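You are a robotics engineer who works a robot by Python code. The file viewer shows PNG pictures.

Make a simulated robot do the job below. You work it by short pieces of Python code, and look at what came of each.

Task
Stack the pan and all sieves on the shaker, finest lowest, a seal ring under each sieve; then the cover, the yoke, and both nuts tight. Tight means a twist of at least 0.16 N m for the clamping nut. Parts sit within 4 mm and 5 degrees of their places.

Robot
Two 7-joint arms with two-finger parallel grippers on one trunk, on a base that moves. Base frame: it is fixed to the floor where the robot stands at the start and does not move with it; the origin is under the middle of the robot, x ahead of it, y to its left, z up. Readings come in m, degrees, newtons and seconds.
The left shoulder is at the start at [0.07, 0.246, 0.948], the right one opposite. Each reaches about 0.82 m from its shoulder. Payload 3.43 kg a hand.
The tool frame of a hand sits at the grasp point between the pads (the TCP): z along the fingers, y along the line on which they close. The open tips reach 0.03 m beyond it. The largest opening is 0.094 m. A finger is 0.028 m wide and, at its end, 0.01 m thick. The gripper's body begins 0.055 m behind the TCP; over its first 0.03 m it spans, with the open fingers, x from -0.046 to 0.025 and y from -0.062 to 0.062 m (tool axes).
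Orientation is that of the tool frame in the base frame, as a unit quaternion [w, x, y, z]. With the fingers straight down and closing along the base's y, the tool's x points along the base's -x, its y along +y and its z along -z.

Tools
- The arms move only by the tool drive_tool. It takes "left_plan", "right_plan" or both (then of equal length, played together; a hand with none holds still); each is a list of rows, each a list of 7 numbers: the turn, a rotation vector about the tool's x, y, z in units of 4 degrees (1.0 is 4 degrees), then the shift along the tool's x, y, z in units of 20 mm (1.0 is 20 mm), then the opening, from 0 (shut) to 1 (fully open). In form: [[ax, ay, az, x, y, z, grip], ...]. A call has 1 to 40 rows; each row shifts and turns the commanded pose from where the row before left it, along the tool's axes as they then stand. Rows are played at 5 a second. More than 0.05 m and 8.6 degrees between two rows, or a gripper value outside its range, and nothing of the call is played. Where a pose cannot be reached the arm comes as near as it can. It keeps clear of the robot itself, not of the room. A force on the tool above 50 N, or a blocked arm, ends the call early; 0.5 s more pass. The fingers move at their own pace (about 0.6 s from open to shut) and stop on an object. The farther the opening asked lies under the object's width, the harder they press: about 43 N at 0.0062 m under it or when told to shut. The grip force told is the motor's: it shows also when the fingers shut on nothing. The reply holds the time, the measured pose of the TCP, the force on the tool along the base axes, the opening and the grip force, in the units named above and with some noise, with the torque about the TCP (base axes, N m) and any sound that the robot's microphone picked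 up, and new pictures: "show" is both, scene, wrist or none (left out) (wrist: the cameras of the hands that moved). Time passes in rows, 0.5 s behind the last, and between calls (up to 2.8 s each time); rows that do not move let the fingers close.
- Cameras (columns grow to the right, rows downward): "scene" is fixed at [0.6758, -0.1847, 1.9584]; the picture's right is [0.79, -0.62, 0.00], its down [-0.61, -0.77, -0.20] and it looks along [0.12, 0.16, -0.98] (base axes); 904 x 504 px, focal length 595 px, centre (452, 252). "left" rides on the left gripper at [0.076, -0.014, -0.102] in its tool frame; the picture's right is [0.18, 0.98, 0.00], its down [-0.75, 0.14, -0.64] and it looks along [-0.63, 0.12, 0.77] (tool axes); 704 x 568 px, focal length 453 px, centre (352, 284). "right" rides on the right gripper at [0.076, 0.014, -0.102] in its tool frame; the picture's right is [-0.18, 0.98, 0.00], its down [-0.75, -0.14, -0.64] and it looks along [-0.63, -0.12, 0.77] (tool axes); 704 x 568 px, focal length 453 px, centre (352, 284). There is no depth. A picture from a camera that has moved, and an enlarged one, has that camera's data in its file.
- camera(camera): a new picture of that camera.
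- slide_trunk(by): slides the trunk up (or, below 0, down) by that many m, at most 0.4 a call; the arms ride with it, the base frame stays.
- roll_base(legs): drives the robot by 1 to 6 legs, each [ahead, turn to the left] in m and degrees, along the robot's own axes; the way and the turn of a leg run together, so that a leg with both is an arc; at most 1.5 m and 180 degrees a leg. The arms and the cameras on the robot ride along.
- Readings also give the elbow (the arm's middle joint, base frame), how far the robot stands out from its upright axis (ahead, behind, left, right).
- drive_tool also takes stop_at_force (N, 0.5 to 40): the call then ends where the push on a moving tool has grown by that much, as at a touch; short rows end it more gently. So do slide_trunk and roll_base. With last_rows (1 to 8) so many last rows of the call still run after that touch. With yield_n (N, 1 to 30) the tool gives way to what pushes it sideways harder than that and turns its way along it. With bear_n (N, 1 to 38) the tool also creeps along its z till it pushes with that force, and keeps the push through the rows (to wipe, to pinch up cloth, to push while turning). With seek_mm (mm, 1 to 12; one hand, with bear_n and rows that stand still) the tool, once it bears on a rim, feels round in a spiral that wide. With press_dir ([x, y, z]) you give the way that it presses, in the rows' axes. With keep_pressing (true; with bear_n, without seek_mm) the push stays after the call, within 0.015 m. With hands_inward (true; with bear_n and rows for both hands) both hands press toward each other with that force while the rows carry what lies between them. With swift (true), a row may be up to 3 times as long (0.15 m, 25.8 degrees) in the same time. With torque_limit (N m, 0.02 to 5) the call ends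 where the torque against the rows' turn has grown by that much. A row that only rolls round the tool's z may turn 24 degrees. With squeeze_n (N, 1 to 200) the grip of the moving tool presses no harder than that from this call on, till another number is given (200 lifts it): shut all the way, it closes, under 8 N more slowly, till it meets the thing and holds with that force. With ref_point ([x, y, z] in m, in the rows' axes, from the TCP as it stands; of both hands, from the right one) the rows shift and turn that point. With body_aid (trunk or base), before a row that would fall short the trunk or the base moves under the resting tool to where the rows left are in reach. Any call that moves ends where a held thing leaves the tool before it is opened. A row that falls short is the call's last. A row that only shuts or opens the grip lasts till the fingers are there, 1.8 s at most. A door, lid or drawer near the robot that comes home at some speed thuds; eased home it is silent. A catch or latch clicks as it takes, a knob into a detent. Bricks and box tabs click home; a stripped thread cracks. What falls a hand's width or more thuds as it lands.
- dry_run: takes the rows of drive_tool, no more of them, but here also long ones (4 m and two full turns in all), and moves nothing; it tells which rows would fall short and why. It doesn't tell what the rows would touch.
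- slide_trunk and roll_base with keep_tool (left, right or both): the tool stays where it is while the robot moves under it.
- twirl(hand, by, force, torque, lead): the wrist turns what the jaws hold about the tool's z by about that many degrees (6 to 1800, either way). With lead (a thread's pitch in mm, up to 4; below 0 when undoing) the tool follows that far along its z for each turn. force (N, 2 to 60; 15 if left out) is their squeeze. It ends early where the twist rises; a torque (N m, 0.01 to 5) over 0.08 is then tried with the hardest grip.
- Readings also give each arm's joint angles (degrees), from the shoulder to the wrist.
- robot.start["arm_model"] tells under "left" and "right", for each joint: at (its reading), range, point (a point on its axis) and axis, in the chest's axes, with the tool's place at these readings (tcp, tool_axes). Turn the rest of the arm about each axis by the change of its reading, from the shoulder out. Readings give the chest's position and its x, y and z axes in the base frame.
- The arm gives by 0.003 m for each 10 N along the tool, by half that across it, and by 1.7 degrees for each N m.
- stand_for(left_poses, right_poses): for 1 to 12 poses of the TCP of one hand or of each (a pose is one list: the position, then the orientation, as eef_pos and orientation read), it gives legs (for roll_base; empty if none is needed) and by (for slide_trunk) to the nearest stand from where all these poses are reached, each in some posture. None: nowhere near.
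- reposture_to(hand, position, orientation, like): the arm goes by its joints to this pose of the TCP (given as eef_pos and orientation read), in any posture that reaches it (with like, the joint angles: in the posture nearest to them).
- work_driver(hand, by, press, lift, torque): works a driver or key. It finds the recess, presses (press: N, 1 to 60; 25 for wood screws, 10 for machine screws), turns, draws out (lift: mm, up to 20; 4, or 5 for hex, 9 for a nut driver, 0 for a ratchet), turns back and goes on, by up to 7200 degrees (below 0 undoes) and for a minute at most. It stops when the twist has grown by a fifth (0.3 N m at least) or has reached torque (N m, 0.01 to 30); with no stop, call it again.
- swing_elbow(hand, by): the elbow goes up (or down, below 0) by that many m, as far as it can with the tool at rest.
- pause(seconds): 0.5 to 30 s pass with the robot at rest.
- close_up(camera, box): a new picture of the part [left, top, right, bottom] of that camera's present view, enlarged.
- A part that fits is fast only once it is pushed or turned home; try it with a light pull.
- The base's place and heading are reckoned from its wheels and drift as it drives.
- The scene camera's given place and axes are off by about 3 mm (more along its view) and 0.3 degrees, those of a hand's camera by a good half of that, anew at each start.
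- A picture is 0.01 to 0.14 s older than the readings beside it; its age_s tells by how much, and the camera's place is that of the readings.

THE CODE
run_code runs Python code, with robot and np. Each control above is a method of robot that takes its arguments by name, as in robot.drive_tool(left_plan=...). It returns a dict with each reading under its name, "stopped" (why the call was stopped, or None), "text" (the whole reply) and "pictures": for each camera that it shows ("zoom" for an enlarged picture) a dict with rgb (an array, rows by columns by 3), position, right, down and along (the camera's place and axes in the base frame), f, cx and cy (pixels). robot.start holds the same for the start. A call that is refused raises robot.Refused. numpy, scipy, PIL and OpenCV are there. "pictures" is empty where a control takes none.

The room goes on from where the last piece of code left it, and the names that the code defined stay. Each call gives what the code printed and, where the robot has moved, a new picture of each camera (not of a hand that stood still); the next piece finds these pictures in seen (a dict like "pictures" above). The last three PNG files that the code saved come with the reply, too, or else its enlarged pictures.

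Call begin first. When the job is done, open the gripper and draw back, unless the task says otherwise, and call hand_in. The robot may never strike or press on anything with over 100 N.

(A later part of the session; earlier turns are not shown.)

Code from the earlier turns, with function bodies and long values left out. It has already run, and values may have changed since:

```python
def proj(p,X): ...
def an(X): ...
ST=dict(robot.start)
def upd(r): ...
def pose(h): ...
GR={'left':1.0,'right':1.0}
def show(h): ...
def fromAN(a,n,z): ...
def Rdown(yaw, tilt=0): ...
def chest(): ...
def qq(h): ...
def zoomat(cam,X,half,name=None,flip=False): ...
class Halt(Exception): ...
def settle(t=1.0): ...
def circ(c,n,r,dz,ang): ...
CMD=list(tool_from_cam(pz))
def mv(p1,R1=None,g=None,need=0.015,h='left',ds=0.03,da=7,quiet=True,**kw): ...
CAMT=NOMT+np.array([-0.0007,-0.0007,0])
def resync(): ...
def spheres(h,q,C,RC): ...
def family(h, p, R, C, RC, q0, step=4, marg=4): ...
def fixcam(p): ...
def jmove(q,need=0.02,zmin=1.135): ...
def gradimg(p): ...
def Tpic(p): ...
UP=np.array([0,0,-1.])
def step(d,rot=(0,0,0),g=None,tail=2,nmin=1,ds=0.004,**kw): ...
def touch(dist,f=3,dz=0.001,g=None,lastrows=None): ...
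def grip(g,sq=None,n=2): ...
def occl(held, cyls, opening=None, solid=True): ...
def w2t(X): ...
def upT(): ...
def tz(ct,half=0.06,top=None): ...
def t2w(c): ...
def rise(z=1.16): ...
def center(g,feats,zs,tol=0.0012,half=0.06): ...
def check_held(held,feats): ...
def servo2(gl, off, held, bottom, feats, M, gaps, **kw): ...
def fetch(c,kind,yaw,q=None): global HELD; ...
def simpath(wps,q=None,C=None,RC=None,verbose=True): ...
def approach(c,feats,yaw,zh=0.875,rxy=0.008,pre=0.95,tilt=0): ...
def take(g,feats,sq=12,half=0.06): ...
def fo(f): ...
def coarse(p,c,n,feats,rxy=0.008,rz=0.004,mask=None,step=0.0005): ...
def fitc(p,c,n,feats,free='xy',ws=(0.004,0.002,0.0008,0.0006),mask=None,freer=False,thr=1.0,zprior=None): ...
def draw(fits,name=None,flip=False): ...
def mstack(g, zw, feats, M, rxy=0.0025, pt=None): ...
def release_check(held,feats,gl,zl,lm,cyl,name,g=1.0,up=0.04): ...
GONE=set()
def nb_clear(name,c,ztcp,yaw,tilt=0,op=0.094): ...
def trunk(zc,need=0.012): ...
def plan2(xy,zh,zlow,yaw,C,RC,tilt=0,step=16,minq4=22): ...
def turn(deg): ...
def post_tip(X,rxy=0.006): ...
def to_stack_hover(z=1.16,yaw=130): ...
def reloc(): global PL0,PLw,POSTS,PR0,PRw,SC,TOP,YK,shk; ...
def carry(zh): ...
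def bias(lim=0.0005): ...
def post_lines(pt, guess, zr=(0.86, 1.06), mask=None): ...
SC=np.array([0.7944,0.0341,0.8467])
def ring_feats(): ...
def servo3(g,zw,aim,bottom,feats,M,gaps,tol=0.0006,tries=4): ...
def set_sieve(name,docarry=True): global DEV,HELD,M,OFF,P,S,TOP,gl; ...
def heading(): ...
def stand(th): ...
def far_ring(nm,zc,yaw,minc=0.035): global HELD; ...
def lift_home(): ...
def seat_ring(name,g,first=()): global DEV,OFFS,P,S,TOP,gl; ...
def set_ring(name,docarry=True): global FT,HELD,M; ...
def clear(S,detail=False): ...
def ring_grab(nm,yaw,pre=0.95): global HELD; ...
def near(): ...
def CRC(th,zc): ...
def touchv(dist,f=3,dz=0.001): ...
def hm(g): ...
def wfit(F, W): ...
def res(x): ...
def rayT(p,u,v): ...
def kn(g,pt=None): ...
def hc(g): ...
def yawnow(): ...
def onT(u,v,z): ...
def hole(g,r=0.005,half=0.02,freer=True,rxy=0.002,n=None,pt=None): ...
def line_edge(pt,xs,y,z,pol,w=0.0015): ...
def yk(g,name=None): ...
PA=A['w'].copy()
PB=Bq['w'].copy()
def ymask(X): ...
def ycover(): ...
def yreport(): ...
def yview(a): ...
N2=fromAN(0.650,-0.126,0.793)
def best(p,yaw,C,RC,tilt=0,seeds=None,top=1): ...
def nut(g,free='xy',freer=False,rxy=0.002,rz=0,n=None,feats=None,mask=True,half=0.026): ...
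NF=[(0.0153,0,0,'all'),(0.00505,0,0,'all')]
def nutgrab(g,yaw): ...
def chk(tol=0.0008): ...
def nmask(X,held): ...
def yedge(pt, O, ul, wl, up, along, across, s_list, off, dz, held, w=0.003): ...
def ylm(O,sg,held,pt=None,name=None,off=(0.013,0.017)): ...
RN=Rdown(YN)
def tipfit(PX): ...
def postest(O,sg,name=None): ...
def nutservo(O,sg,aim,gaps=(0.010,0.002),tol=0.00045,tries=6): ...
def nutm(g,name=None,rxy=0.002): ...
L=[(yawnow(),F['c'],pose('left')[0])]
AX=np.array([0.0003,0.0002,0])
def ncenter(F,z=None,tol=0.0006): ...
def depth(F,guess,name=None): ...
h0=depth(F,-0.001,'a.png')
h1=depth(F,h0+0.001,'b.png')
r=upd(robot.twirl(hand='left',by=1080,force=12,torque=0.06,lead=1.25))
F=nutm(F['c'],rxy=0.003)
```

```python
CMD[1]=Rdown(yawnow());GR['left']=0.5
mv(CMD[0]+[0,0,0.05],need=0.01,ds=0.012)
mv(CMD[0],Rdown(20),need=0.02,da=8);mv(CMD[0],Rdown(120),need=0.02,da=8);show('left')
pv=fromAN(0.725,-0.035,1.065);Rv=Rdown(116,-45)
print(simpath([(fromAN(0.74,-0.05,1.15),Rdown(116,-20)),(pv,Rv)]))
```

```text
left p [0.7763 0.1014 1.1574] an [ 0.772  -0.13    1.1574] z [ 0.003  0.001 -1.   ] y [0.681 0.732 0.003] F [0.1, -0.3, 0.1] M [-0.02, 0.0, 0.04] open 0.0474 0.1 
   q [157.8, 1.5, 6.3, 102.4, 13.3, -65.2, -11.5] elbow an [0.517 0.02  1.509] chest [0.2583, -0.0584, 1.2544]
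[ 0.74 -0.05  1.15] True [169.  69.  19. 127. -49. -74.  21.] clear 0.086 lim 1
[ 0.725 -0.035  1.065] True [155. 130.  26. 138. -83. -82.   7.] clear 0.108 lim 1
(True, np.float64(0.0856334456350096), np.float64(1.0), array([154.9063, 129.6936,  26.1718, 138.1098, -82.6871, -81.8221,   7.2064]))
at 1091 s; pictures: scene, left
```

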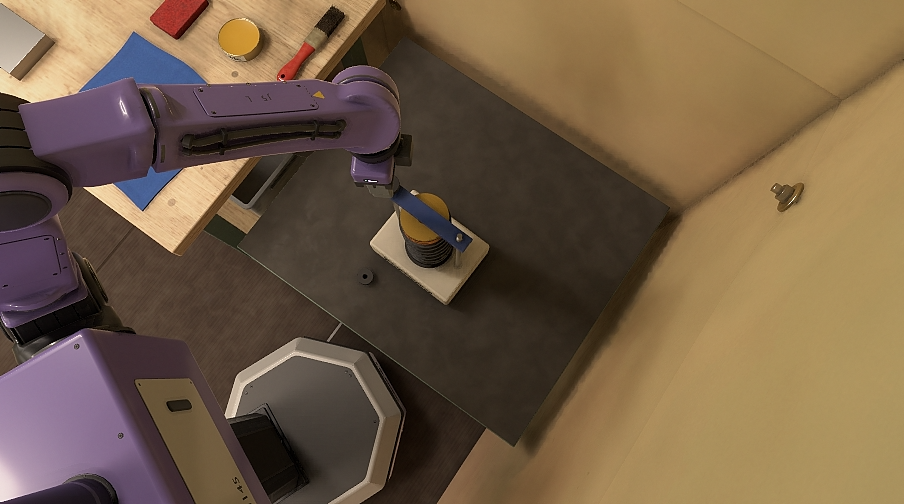

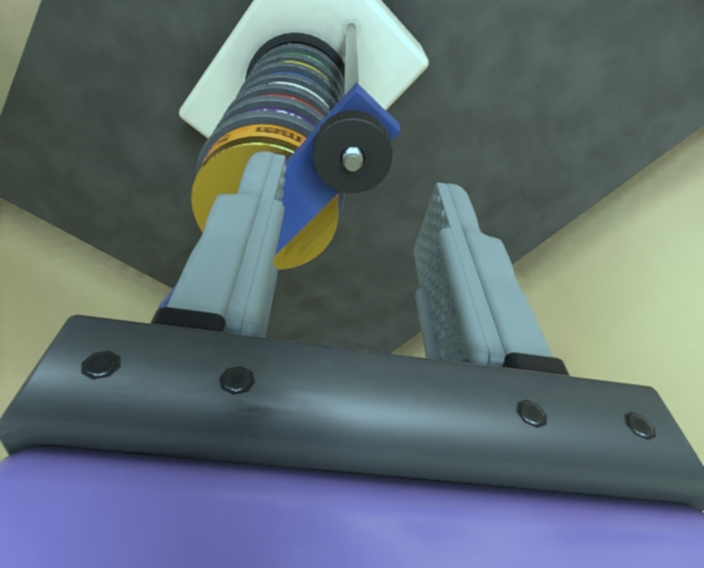

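```python
for yw in (30,45,60):
    e=np.array([np.cos(np.radians(yw)),np.sin(np.radians(yw))])
    pv=fromAN(0.772+0.10*e[0],-0.132+0.10*e[1],1.06);Rv=Rdown(yw,-45)
    print(yw);simpath([(fromAN(0.772+0.09*e[0],-0.132+0.09*e[1],1.15),Rdown(yw,-15)),(pv,Rv)])
yw=45;e=np.array([np.cos(np.radians(yw)),np.sin(np.radians(yw))])
VW=[(fromAN(0.772+0.09*e[0],-0.132+0.09*e[1],1.15),Rdown(yw,-15)),(fromAN(0.772+0.10*e[0],-0.132+0.10*e[1],1.06),Rdown(yw,-45))]
for p,R in VW: mv(p,R,g=0.9,need=0.03,ds=0.02,tail=1)
show('left');PS=zoomat('left',PA-[0,0,0.018],0.032,'a.png',flip=True);PS2=zoomat('left',[SC[0],SC[1],1.065],0.085,'b.png',flip=True)
```

```text
30
[ 0.85  -0.087  1.15 ] True [136.  31.  25.  77.  -0. -93. -88.] clear 0.078 lim 13
[ 0.859 -0.082  1.06 ] True [ 106.   31.   35.   49.   30. -119.  -90.] clear 0.094 lim 36
45
[ 0.836 -0.068  1.15 ] True [144.  34.  19.  86.  -1. -84. -79.] clear 0.079 lim 13
[ 0.843 -0.061  1.06 ] True [117.  42.  29.  68.  21. -98. -91.] clear 0.104 lim 28
60
[ 0.817 -0.054  1.15 ] True [152.  35.  12.  95.  -3. -76. -69.] clear 0.081 lim 12
[ 0.822 -0.045  1.06 ] True [129.  52.  22.  85.  13. -80. -88.] clear 0.104 lim 19
left p [0.8234 0.1887 1.0619] an [ 0.8426 -0.0603  1.0619] z [-0.324 -0.624 -0.711] y [ 0.884 -0.468  0.007] F [1.2, 0.2, -0.5] M [0.01, -0.01, 0.0] open 0.0842 0.1 
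   q [117.7, 42.9, 28.5, 68.6, 20.9, -97.9, -91.2] elbow an [0.659 0.159 1.335] chest [0.2586, -0.0582, 1.2544]
at 1096 s; pictures: scene, left, a.png, b.png
```

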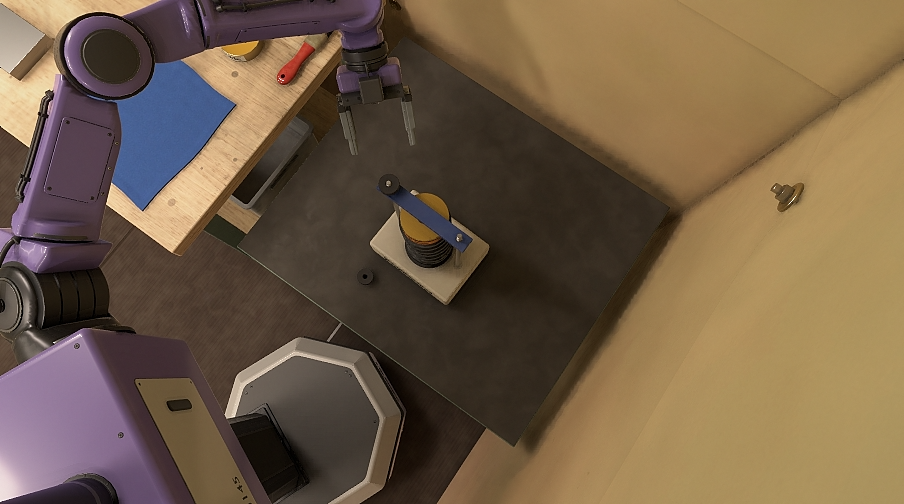

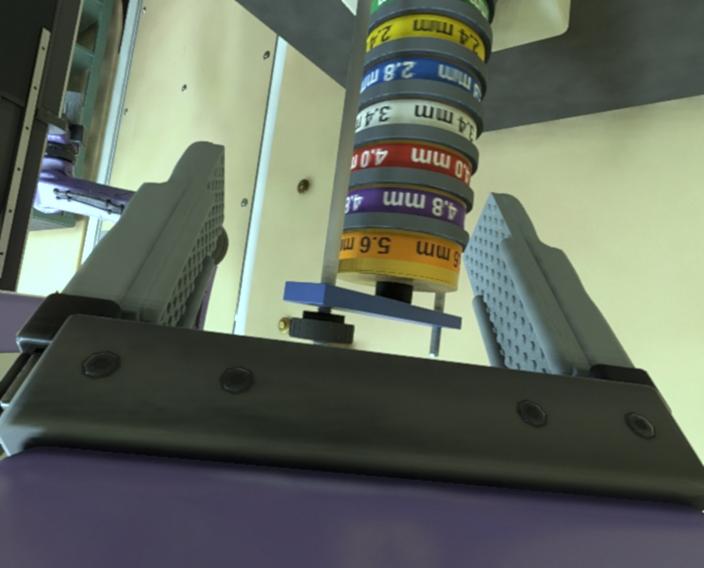

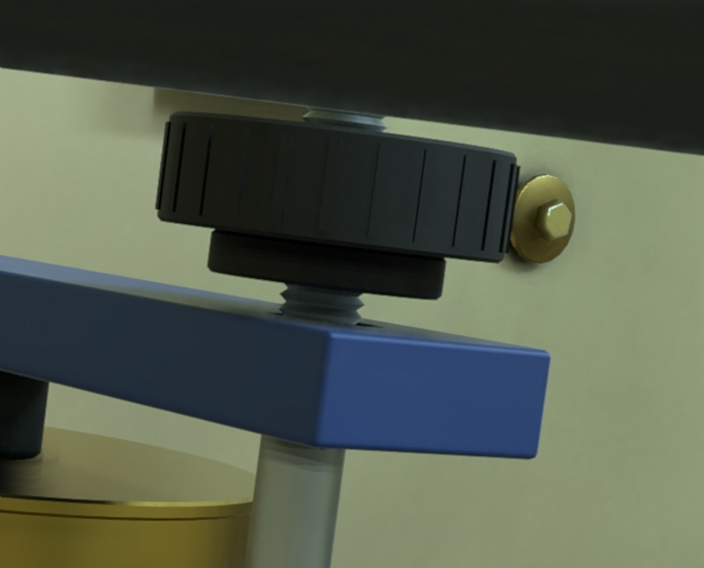

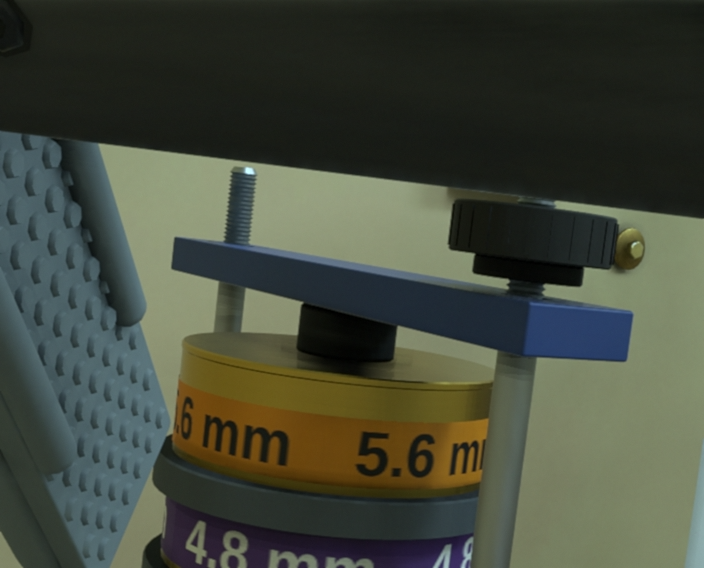

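```python
def twl(by,force=12,torque=0.06,lead=1.25):
    r=upd(robot.twirl(hand='left',by=by,force=force,torque=torque,lead=lead));print('\n'.join(l for l in r['text'].split('\n') if not l.startswith(('right','chest','stands','robot','trunk','left_elbow','left_orient'))))
    resync();CMD[1]=Rdown(yawnow());GR['left']=ST['left_opening']/0.094;return r
def over_nut(PX,ztop,yaw,zt=0.019):
    mv([PX[0],PX[1],ztop+0.045],Rdown(yaw),g=0.48,need=0.01,ds=0.012,tail=2)
    F=nutm(w2t([PX[0],PX[1],ztop]),rxy=0.004);F=ncenter(F,0.034,tol=0.0015);return ncenter(F,zt)
mv(*VW[0],need=0.03,ds=0.02)
mv([PA[0],PA[1],1.16],Rdown(100),g=0.48,need=0.02,ds=0.02);mv([PA[0],PA[1],1.16],Rdown(190),need=0.02,da=8)
F=over_nut(PA,1.089,190);show('left');h=depth(F,0.005)
r=twl(840)
F=nutm(F['c'],rxy=0.003);h=depth(F,0.008,'b.png')
```

```text
nut [-0.75 -1.28 42.76] 234 236 world [0.7761 0.0997 1.0894] yaw -169.9
nut [ 0.31 -0.26 36.57] 231 234 world [0.7757 0.0991 1.0899] yaw -169.9
nut [ 0.28 -0.31 34.37] 222 224 world [0.7762 0.1004 1.0907] yaw -169.9
nut [ 2.06  0.08 21.47] 226 232 world [0.7744 0.098  1.0917] yaw -169.9
nut [ 0.7  -0.29 19.17] 215 229 world [0.7748 0.0994 1.0918] yaw -169.9
nut [ 0.78 -0.03 19.26] 216 233 world [0.7748 0.0994 1.0918] yaw -169.9
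left p [0.7751 0.1    1.1114] an [ 0.7705 -0.131   1.1114] z [ 0.001  0.002 -1.   ] y [-0.455  0.89   0.001] F [-0.4, 0.3, -0.1] M [0.02, 0.0, 0.0] open 0.045 0.0 
   q [153.5, -11.3, -1.7, 104.2, 29.7, -58.3, 43.0] elbow an [ 0.511 -0.044  1.493] chest [0.2597, -0.0587, 1.2529]
tip above nut top 5.26 mm lateral [0.02 0.1  0.  ] 146 152
time_s: 1127.2
left_eef_pos: [0.7759, 0.1008, 1.1089]
left_contact_force: [0.5, 0.2, 0.2]
left_mean force: [0.55, 0.27, -0.02]
left_moment: [-0.01, 0.02, -0.02]
left_opening: 0.0456
left_gripper_force: 0.2
left_joint angles: [141.5, 32.4, 32.0, 104.0, -29.8, -74.1, -115.7]
fingers rolled: 221.0
strokes: 3
stopped: the twist at the wrist rose to the torque asked for
nut [ 0.52  0.18 20.67] 273 276 world [0.7764 0.1008 1.0876] yaw -18.9
tip above nut top 5.82 mm lateral [ 0.    0.02 -0.  ] 160 160
at 1127 s; pictures: scene, left, b.png
```

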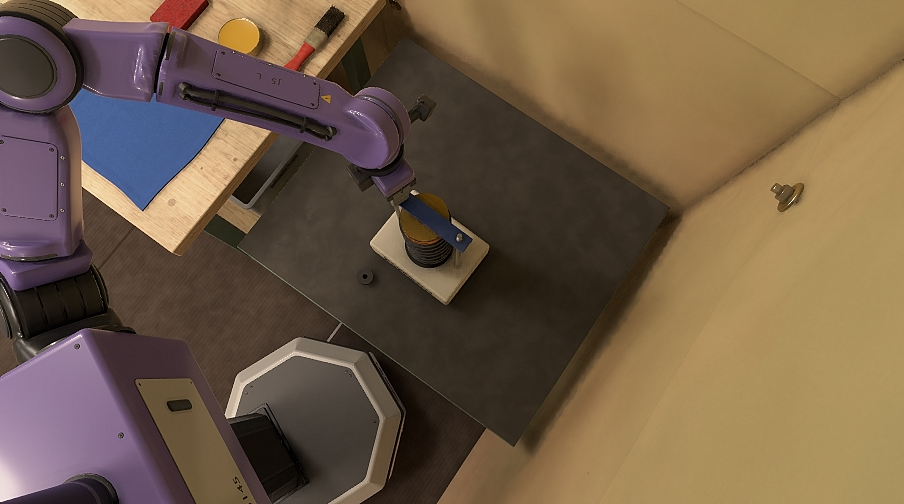

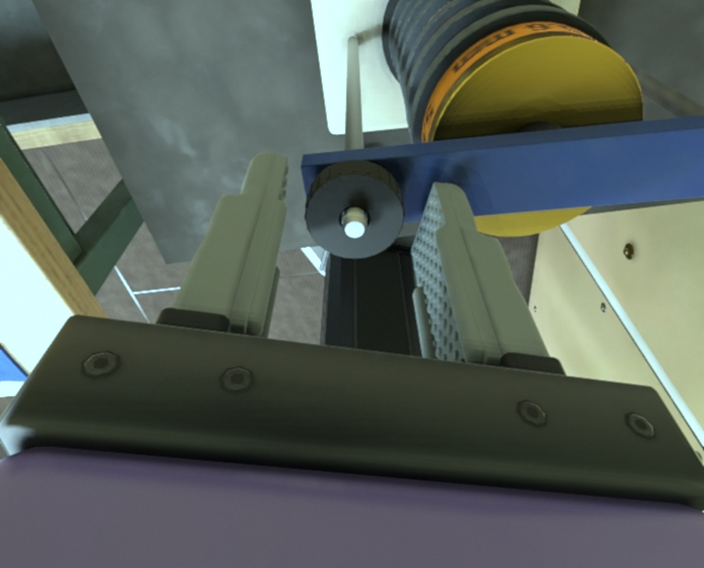

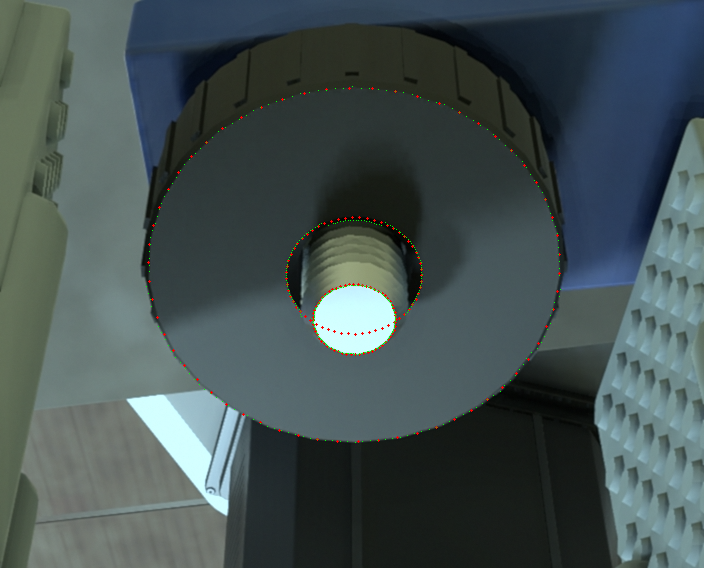

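```python
def tq(n=6):
    Ms=[];Fs=[]
    for _ in range(n):
        r=settle(0.5);Ms.append(r['left_moment']);Fs.append(r['left_mean force'])
    return np.mean(Ms,0),np.std(Ms,0),np.mean(Fs,0)
mv(CMD[0],Rdown(70),need=0.01,da=8);mv(CMD[0],Rdown(160),need=0.01,da=8,tail=2)
F=nutm(F['c'],rxy=0.003);F=ncenter(F,0.0195)
print('open',tq(8))
grip(0.38,n=2);grip(0,20,n=4);print('gripped',tq(6))
for k in range(3):
    step([0,0,0],rot=(0,0,12),tail=1);m,s,f=tq(6);print('yaw %.1f'%yawnow(),m.round(3),s.round(3),f.round(2))
F=nutm(F['c'],rxy=0.002);h=depth(F,0.006,'b.png')
```

```text
nut [ 0.25  0.38 21.13] 254 257 world [0.7757 0.1006 1.0887] yaw 160.4
nut [ 0.39  0.36 18.92] 255 260 world [0.7762 0.0996 1.0881] yaw 160.3
open (array([ 0.0075,  0.    , -0.0012]), array([0.0228, 0.0071, 0.0203]), array([ 0.0575, -0.0575,  0.    ]))
open 0.0358 gf 0.1 F [0.2, 0.3, -0.8] None
open 0.0305 gf 17.3 F [1.9, 2.1, 0.5] None
gripped (array([ 0.1683, -0.025 , -0.05  ]), array([0.0285, 0.0096, 0.02  ]), array([1.65  , 2.0217, 0.8617]))
yaw 148.5 [ 0.    -0.002  0.098] [0.016 0.02  0.015] [0.04 0.3  0.28]
yaw 136.8 [-0.08   0.072  0.127] [0.031 0.027 0.031] [-1.13  2.45 -2.22]
yaw 125.1 [ 0.077 -0.108  0.35 ] [0.026 0.021 0.026] [0.43 1.63 0.  ]
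nut [ 0.16  0.2  18.86] 198 201 world [0.7756 0.1005 1.0876] yaw 125.1
tip above nut top 5.95 mm lateral [0.   0.02 0.  ] 159 159
at 1156 s; pictures: scene, left, b.png
```

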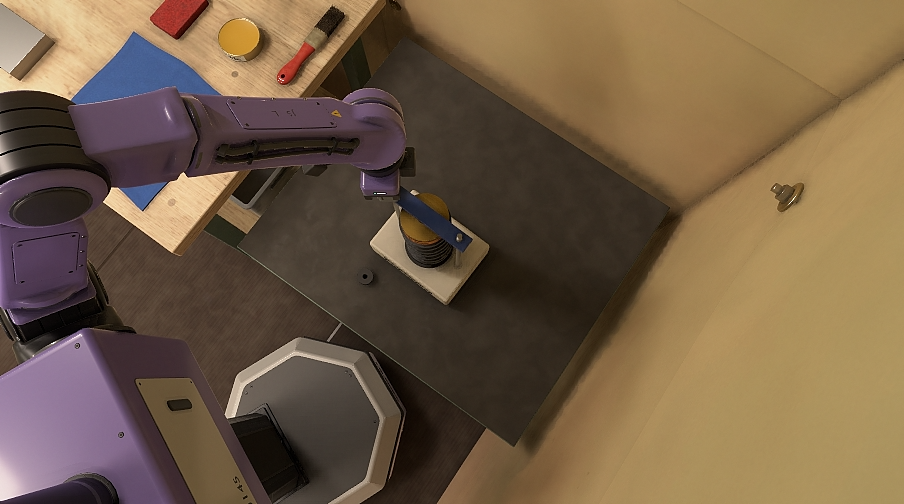

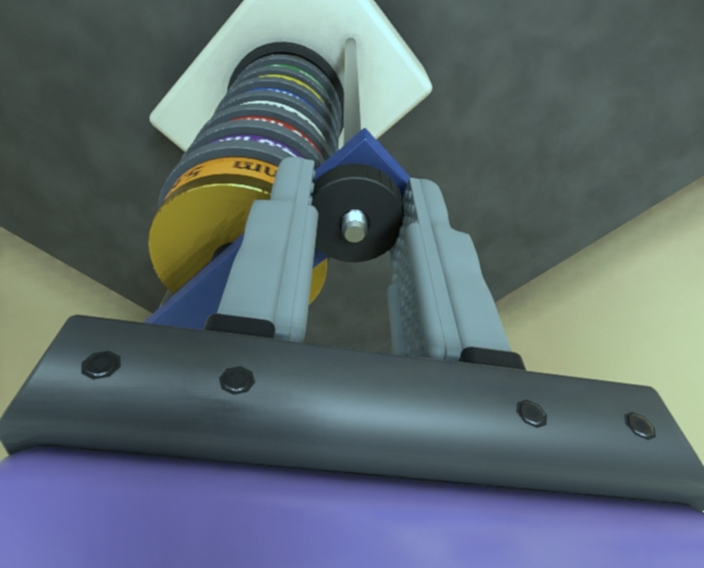

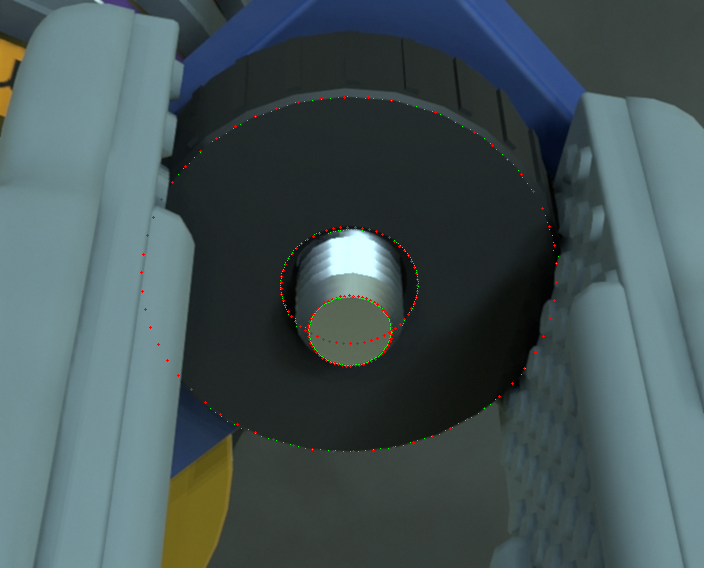

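```python
print({k:ST[k] for k in ST if 'heard' in k or 'sound' in k})
grip(0.40,n=3);grip(0.5,n=1);resync();CMD[1]=Rdown(yawnow())
mv(CMD[0]+[0,0,0.05],need=0.01,ds=0.012)
for p,R in VW: mv(p,R,g=0.9,need=0.03,ds=0.02,tail=1)
show('left');PS=zoomat('left',PA-[0,0,0.018],0.032,'a.png',flip=True);PS2=zoomat('left',[SC[0],SC[1],1.065],0.085,'b.png',flip=True)
```

```text
{'heard': 'thud'}
open 0.0369 gf 0.1 F [-0.3, -0.2, 0.2] None
open 0.0472 gf 0.1 F [0.5, -0.1, 0.6] None
left p [0.8232 0.1866 1.0598] an [ 0.8418 -0.0622  1.0598] z [-0.335 -0.621 -0.709] y [ 0.881 -0.473 -0.002] F [0.4, 0.1, 0.4] M [0.02, 0.0, -0.01] open 0.0842 0.1 
   q [116.9, 42.8, 29.5, 68.1, 20.5, -98.6, -90.4] elbow an [0.656 0.157 1.332] chest [0.2583, -0.0595, 1.2524]
at 1165 s; pictures: scene, left, a.png, b.png
```

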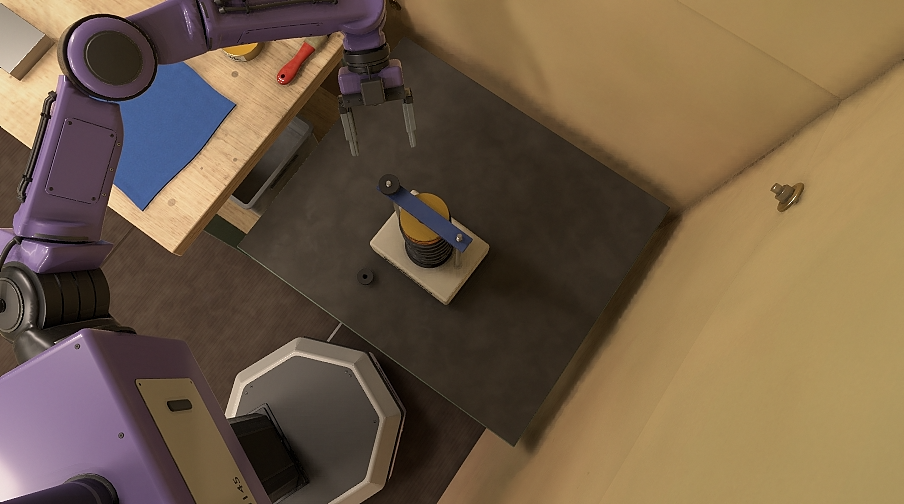

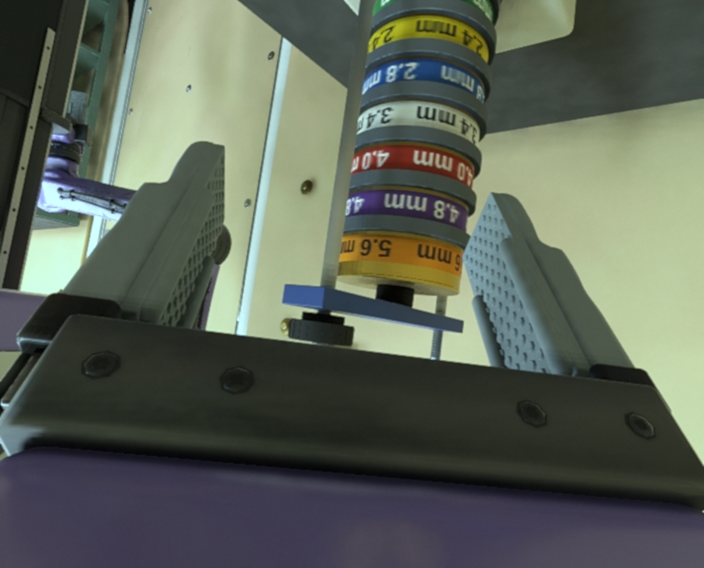

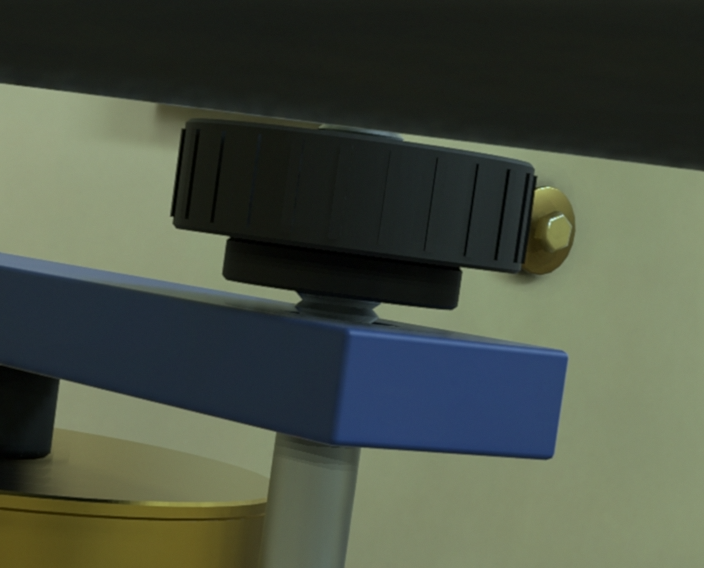

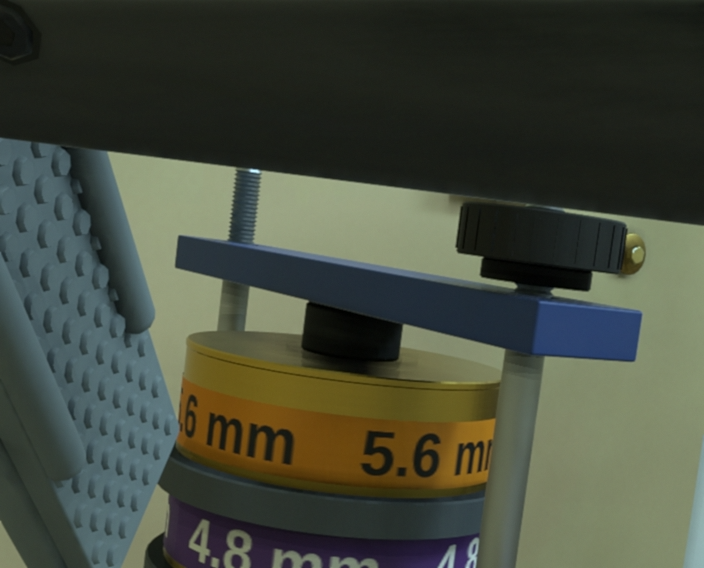

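```python
ST.pop('heard',None);HEARD=[]
_upd0=upd
def upd(r):
    if r.get('heard'): HEARD.append((r.get('time_s'),r['heard']));print('HEARD',r['heard'])
    return _upd0(r)
WP=[VW[0],(fromAN(0.80,-0.02,1.14),Rdown(100)),(fromAN(0.74,0.0,1.04),Rdown(150)),(fromAN(0.66,-0.03,0.97),Rdown(160)),(fromAN(0.645,-0.126,0.90),Rdown(160)),(N2+[0,0,0.02],Rdown(160))]
simpath(WP)
```

```text
[ 0.836 -0.068  1.15 ] True [144.  35.  20.  86.  -2. -85. -78.] clear 0.103 lim 26
[ 0.8  -0.02  1.14] True [160.  19.  -1. 106.  -4. -64. -35.] clear 0.108 lim 10
[ 0.74 -0.    1.04] True [155.   7. -10. 122.   5. -37.  -6.] clear 0.081 lim 10
[ 0.66 -0.03  0.97] True [147.   1.  -3. 134.   8. -15.  -0.] clear 0.082 lim 10
[ 0.645 -0.126  0.9  ] True [131. -13.   9. 122.  14. -10.   9.] clear 0.046 lim 10
[ 0.65  -0.126  0.813] True [113. -13.   5. 110.  12.  -3.   6.] clear 0.042 lim 10
at 1165 s; pictures: none, as the robot has not moved
```

```python
mv(*VW[0],need=0.03,ds=0.02,g=0.55);mv(fromAN(0.81,-0.01,1.14),Rdown(110),need=0.03,ds=0.02)
pw=fromAN(0.79,0.0,1.04);Rw=Rdown(160);mv(pw,Rw,need=0.03,ds=0.02,tail=1);show('left')
C,RC=chest();fam=family('left',pw,Rw,C,RC,qq('left'),step=10)
i0=int(np.argmin([np.abs(f-qq('left')).max() for f in fam]));i1=int(np.argmin([abs(f[2]-36) for f in fam]));print(i0,i1,fam[i1].round(0))
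for i in list(range(i0+4,i1-1,4))+[i1]: jmove(fam[i],zmin=1.02)
WP=[(fromAN(0.72,0.0,0.99),Rdown(160)),(fromAN(0.665,-0.04,0.95),Rdown(160)),(fromAN(0.645,-0.126,0.88),Rdown(160)),(N2+[0,0,0.02],Rdown(160))]
ok,m,lm,q=simpath(WP)
assert ok and m>0.03 and lm>4
for p,R in WP[:3]: mv(p,R,need=0.025,ds=0.018)
show('left');print({k:round(float(v),3) for k,v in clear(spheres('left',qq('left'),*chest()),True).items()})
```

```text
left p [0.7547 0.2317 1.0401] an [0.7895 0.0009 1.0401] z [ 0.     0.004 -1.   ] y [0.06  0.998 0.004] F [-0.8, 0.1, -0.5] M [0.04, 0.02, -0.02] open 0.052 0.0 
   q [148.2, 7.0, -11.4, 110.8, 10.9, -42.7, 0.4] elbow an [0.57  0.039 1.482] chest [0.2581, -0.0593, 1.2524]
7 20 [135.  64.  33. 110. -53. -83.  62.]
q [149.8, 21.3, -3.6, 110.4, -14.2, -46.4, 21.7] stopped None minclear post0 0.061
q [149.4, 40.1, 7.5, 110.4, -37.1, -59.4, 43.3] stopped None minclear post0 0.059
q [137.9, 60.9, 28.8, 110.2, -52.0, -80.1, 60.0] stopped None minclear post0 0.049
[0.72 0.   0.99] True [139.  68.  22. 125. -66. -75.  70.] clear 0.059 lim 19
[ 0.665 -0.04   0.95 ] True [129.  58.  25. 131. -77. -64.  83.] clear 0.084 lim 13
[ 0.645 -0.126  0.88 ] True [108.  35.  37. 119. -84. -53.  98.] clear 0.046 lim 14
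[ 0.65  -0.126  0.813] True [ 97.  31.  36. 110. -92. -48.  98.] clear 0.042 lim 25
left p [0.6558 0.0663 0.8801] an [ 0.6465 -0.1283  0.8801] z [ 0.004 -0.002 -1.   ] y [ 0.048  0.999 -0.002] F [0.7, 0.2, 0.1] M [-0.01, 0.02, 0.0] open 0.052 0.0 
   q [107.6, 34.6, 37.1, 119.1, -84.3, -53.5, 98.4] elbow an [0.675 0.108 1.306] chest [0.2594, -0.0586, 1.2511]
{'post0': 0.069, 'post1': 0.128, 'wallR': 0.368, 'wallB': 0.4, 'frame': 0.531, 'bench': 0.206, 'table': 0.11, 'stack': 0.044, 'bolt': 0.501}
at 1183 s; pictures: scene, left
```

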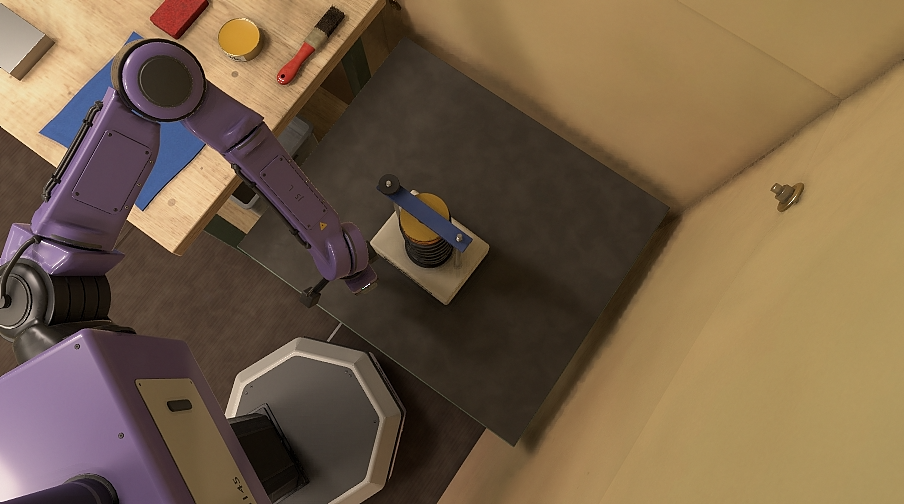

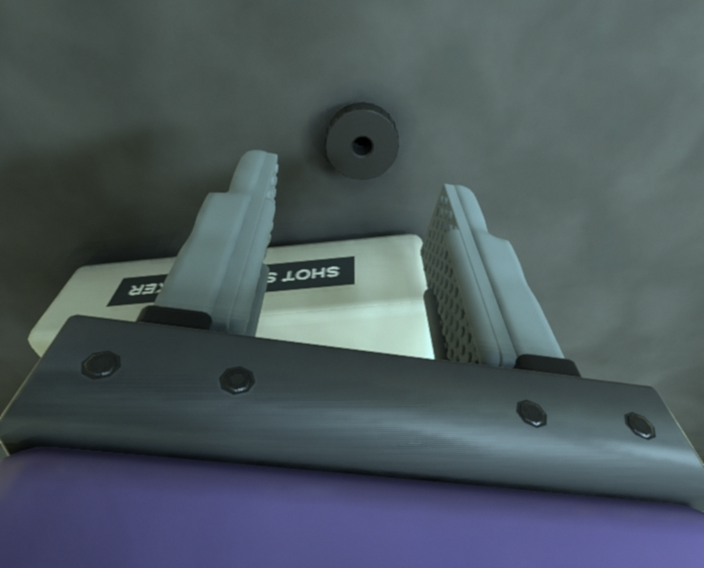

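```python
g=onT(362.5,145,w2t([*N2[:2],0.7942])[2]);F=nut(g,rxy=0.002);c=t2w(F['c']);print(F['c']*1e3,F['inl'],F['tot'],c,an(c))
mv([c[0],c[1],0.832],Rdown(160),need=0.015,ds=0.01,tail=2)
g=w2t([c[0],c[1],0.7942]);F=nut(g,rxy=0.003);print(F['c']*1e3,F['inl'],F['tot'],t2w(F['c']));draw(F,'b.png')
assert F['inl']>200
HN=nutgrab(F['c'],160);GONE.add('n2')
```

```text
[-2.6855  4.4567 85.906 ] 223 227 [0.6585 0.0702 0.7936] [ 0.6502 -0.1254  0.7936]
[ 1.0909  1.0157 36.594 ] 243 243 [0.658  0.0706 0.794 ]
[-0.58 -0.17 20.1 ] 239 249 [-0.6, 0.1, -0.5]
[ 0.42  0.32 19.7 ] 253 264 [-0.1, -0.4, -0.2]
open 0.04 gf 0.1 F [-0.6, 0.6, -0.8] None
open 0.0306 gf 25.1 F [0.4, 0.7, 0.3] None
held [ 1.21 -0.01 18.07] tilt [-1.52  0.58] 196 201 0.0306 25.1
weight [0.03, -0.05, 0.01]
held [ 2.43 -0.23 16.65] tilt [-0.99  0.02] 179 188 0.0306 25.6
held [ 2.43 -0.22 16.66] tilt [-0.96  0.07] 187 195 0.0306 25.3
at 1195 s; pictures: scene, left, b.png, a.png
```

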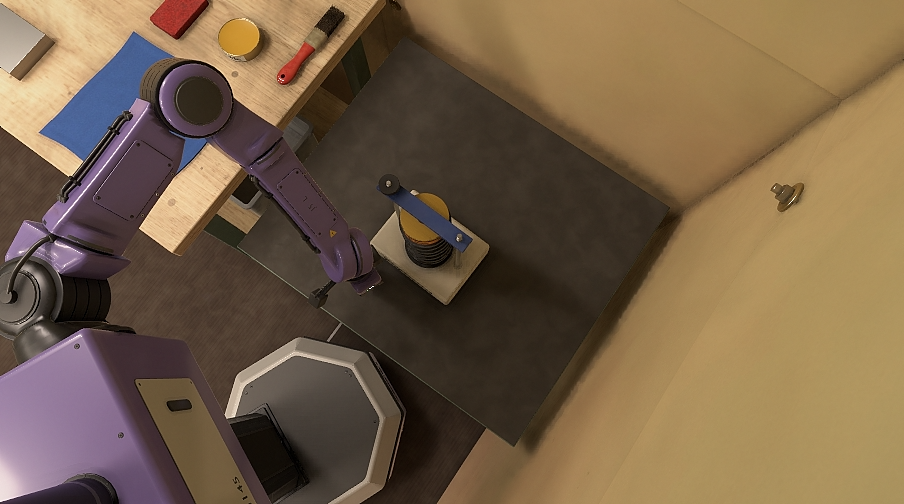

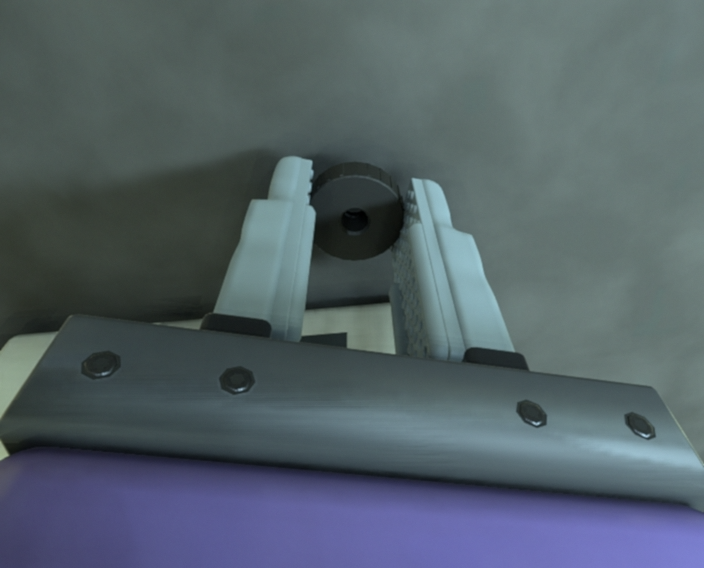

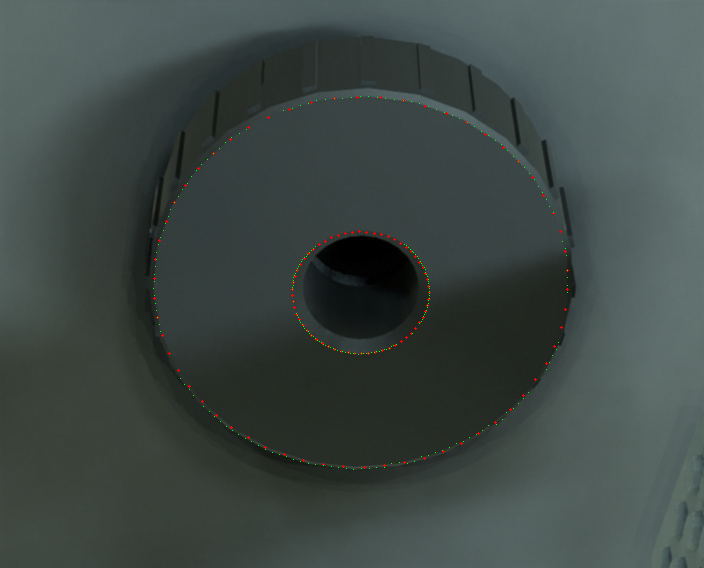

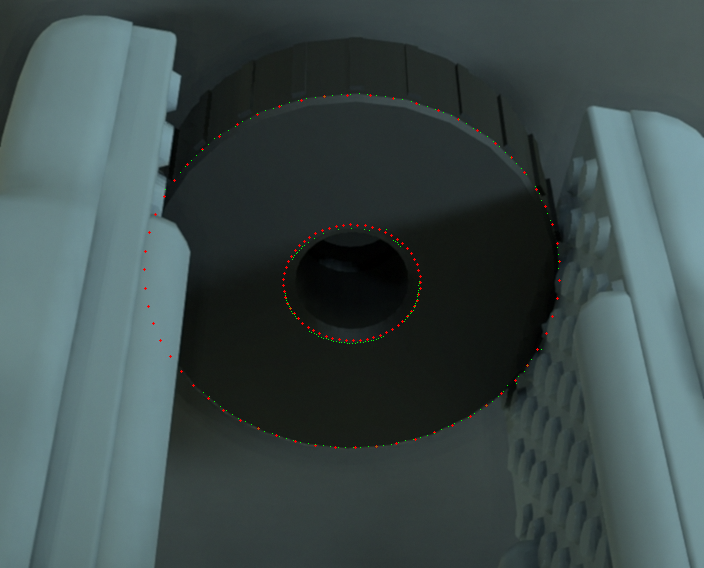

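```python
NF2=[(0.0153,0,0,'all'),(0.016,-0.0007,0,'near'),(0.00505,0,0,'all')]
def nut2(g,free='xyz',rxy=0.0012,n=None,rz=0.0):
    n=UP if n is None else n;pt=tz(g,0.026);M=occl(np.zeros(3),[]);c=coarse(pt,g,n,NF2,rxy,rz,M,step=0.0002);return fitc(pt,c,n,NF2,free=free,ws=(0.00025,0.00025,0.0002),mask=M)
F=nut2(np.array([0.0007,0.0002,0.0188]),free='xyzt');print(F['c']*1e3,np.degrees(F['n'][:2]),F['inl'],F['tot']);draw(F,'a.png');HN=F['c']
def chk(tol=0.0008):
    F=nut2(HN,free='xy',rxy=0.0009);print('nut',((F['c']-HN)*1e3).round(2),F['inl'],F['tot'],ST['left_opening'])
    if np.linalg.norm(F['c']-HN)>tol or ST['left_opening']<0.028: draw(F,'a.png');raise Halt('nut moved')
mv(*WP[2],need=0.02,ds=0.01);chk()
mv(*WP[1],need=0.025,ds=0.014);mv(*WP[0],need=0.025,ds=0.014)
mv(fromAN(0.78,-0.02,1.165),Rdown(175),need=0.025,ds=0.015);chk()
YN=175;RN=Rdown(YN)
mv(np.array([PB[0],PB[1],1.165])-RN@[0.009,0,0],RN,need=0.02,ds=0.015)
mv(np.array([PB[0],PB[1],1.092+0.033+0.03])-RN@[0.009,0,0],RN,need=0.02,tail=2);show('left');chk()
T,pt=tipfit(PB);print(T['c']*1e3,t2w(T['c']),T['inl'],T['tot']);draw(T,'b.png')
o=ylm(T['c'],-1,HN,pt,'c.png');print(o[:4]);YOFF=o[:2]
```

```text
[ 1.2954  0.0066 18.0098] [-1.7801 -0.0882] 175 175
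nut [0.23 0.16 0.  ] 152 152 0.0306
nut [ 0.05 -0.05  0.  ] 130 130 0.0306
left p [ 0.8218 -0.0293  1.1564] an [ 0.7773 -0.2683  1.1564] z [ 0.004 -0.004 -1.   ] y [-0.213  0.977 -0.004] F [0.2, 0.2, -0.3] M [0.01, 0.02, -0.01] open 0.0306 25.0 
   q [130.3, 13.8, 46.4, 79.4, -18.3, -86.5, 86.1] elbow an [0.621 0.021 1.426] chest [0.2592, -0.0597, 1.2517]
nut [ 0.05 -0.02  0.  ] 131 131 0.0306
[ 9.5798  0.628  64.3643] [ 0.8118 -0.0317  1.0915] 180 181
(np.float64(0.013420000000000057), np.float64(0.01673000000000005), 34, 45)
at 1210 s; pictures: scene, left, a.png, b.png, c.png
```

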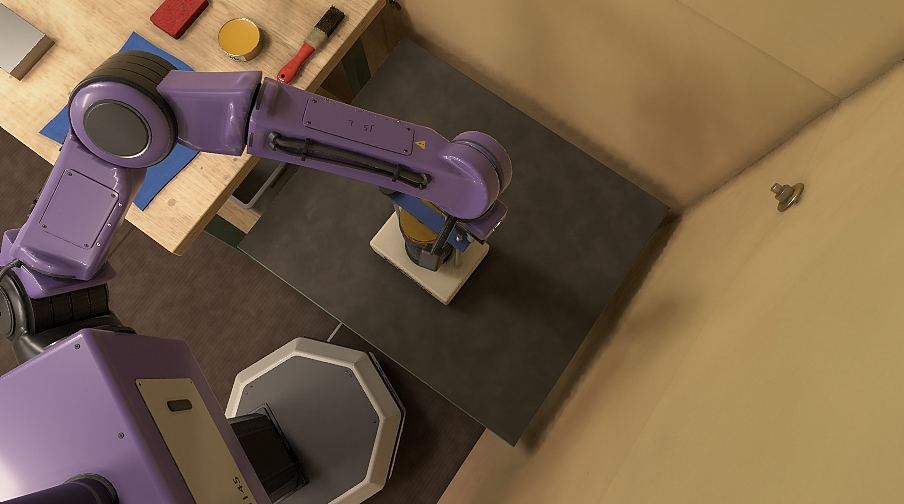

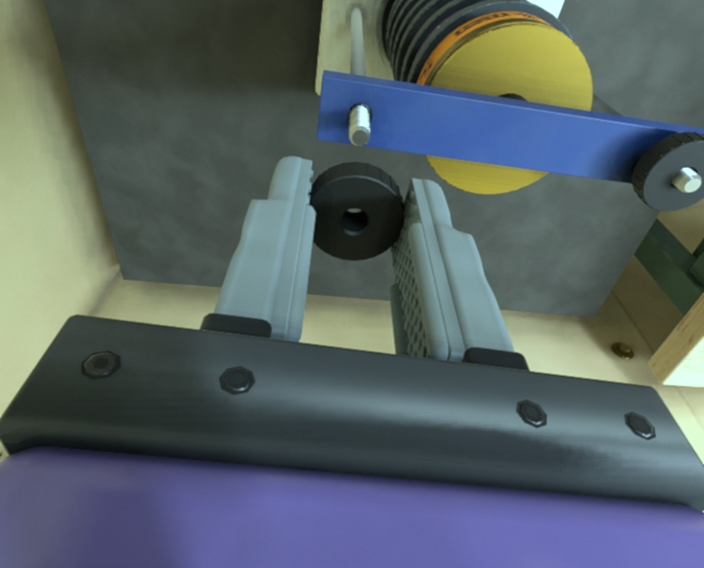

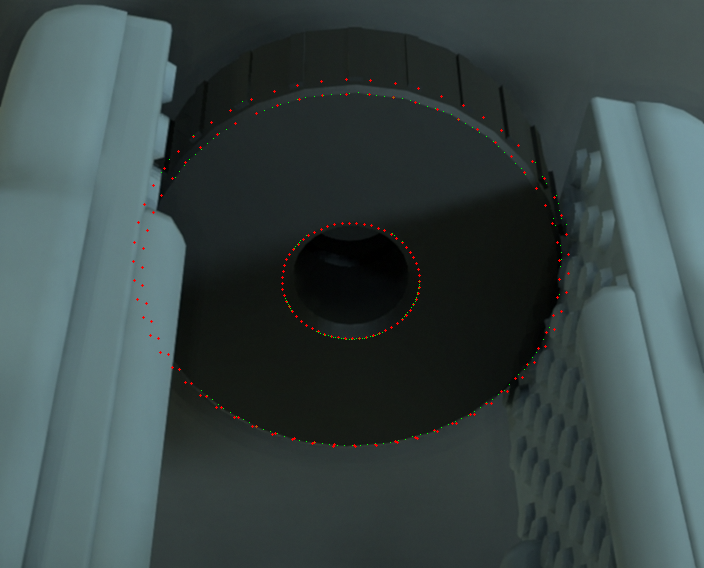

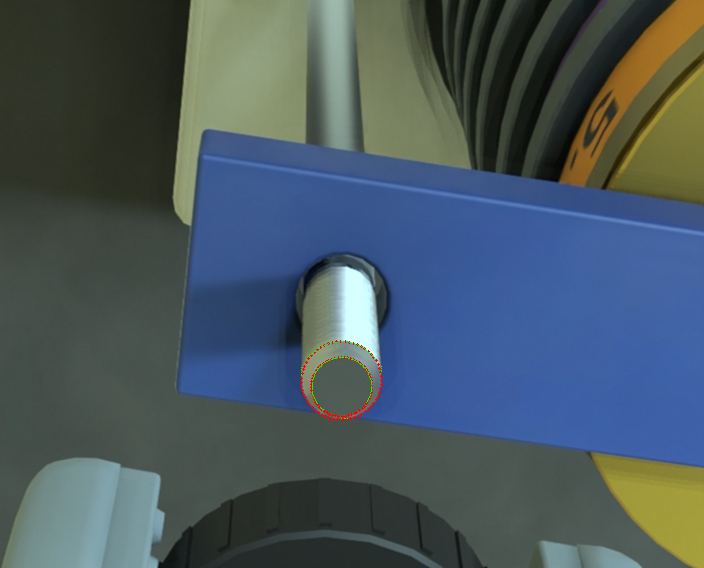

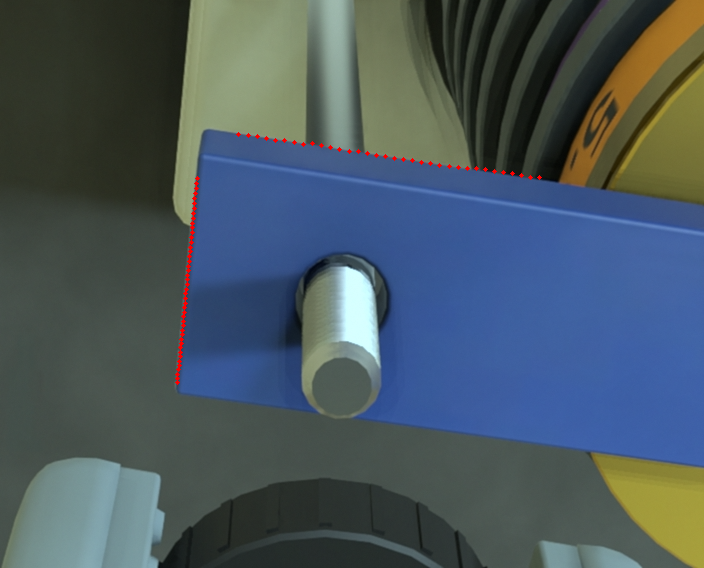

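```python
AIM=np.array([0.0006,0.0001,0.0325])
O=nutservo(T['c'],-1,AIM,gaps=(0.012,0.004))
z0=ST['left_eef_pos'][2];r=touch(0.02,3);print(bool(r['stopped']),r['left_contact_force'],r['left_moment'],z0-r['left_eef_pos'][2],r['left_eef_pos'])
F=nut2(HN,free='xyzt',rxy=0.0012);print(F['c']*1e3,np.degrees(F['n'][:2]),F['inl']);draw(F,'b.png')
```

```text
post [-0.21  0.21 43.  ] 34 20 [-0.5, -0.5, 0.2]
post [ 0.64  1.12 37.6 ] 34 15 [0.3, 0.0, -0.2]
post [ 0.95 -0.2  36.8 ] 34 14 [0.2, 0.7, -0.2]
post [ 0.92 -0.19 36.8 ] 34 14 [0.1, -0.2, 0.4]
True [-0.1, -1.2, 1.4] [0.0, 0.0, 0.01] 0.001100000000000101 [0.8117, -0.0301, 1.1277]
[ 1.113  -0.0083 18.2221] [-1.4259 -0.0345] 192
at 1216 s; pictures: scene, left, a.png, b.png
```

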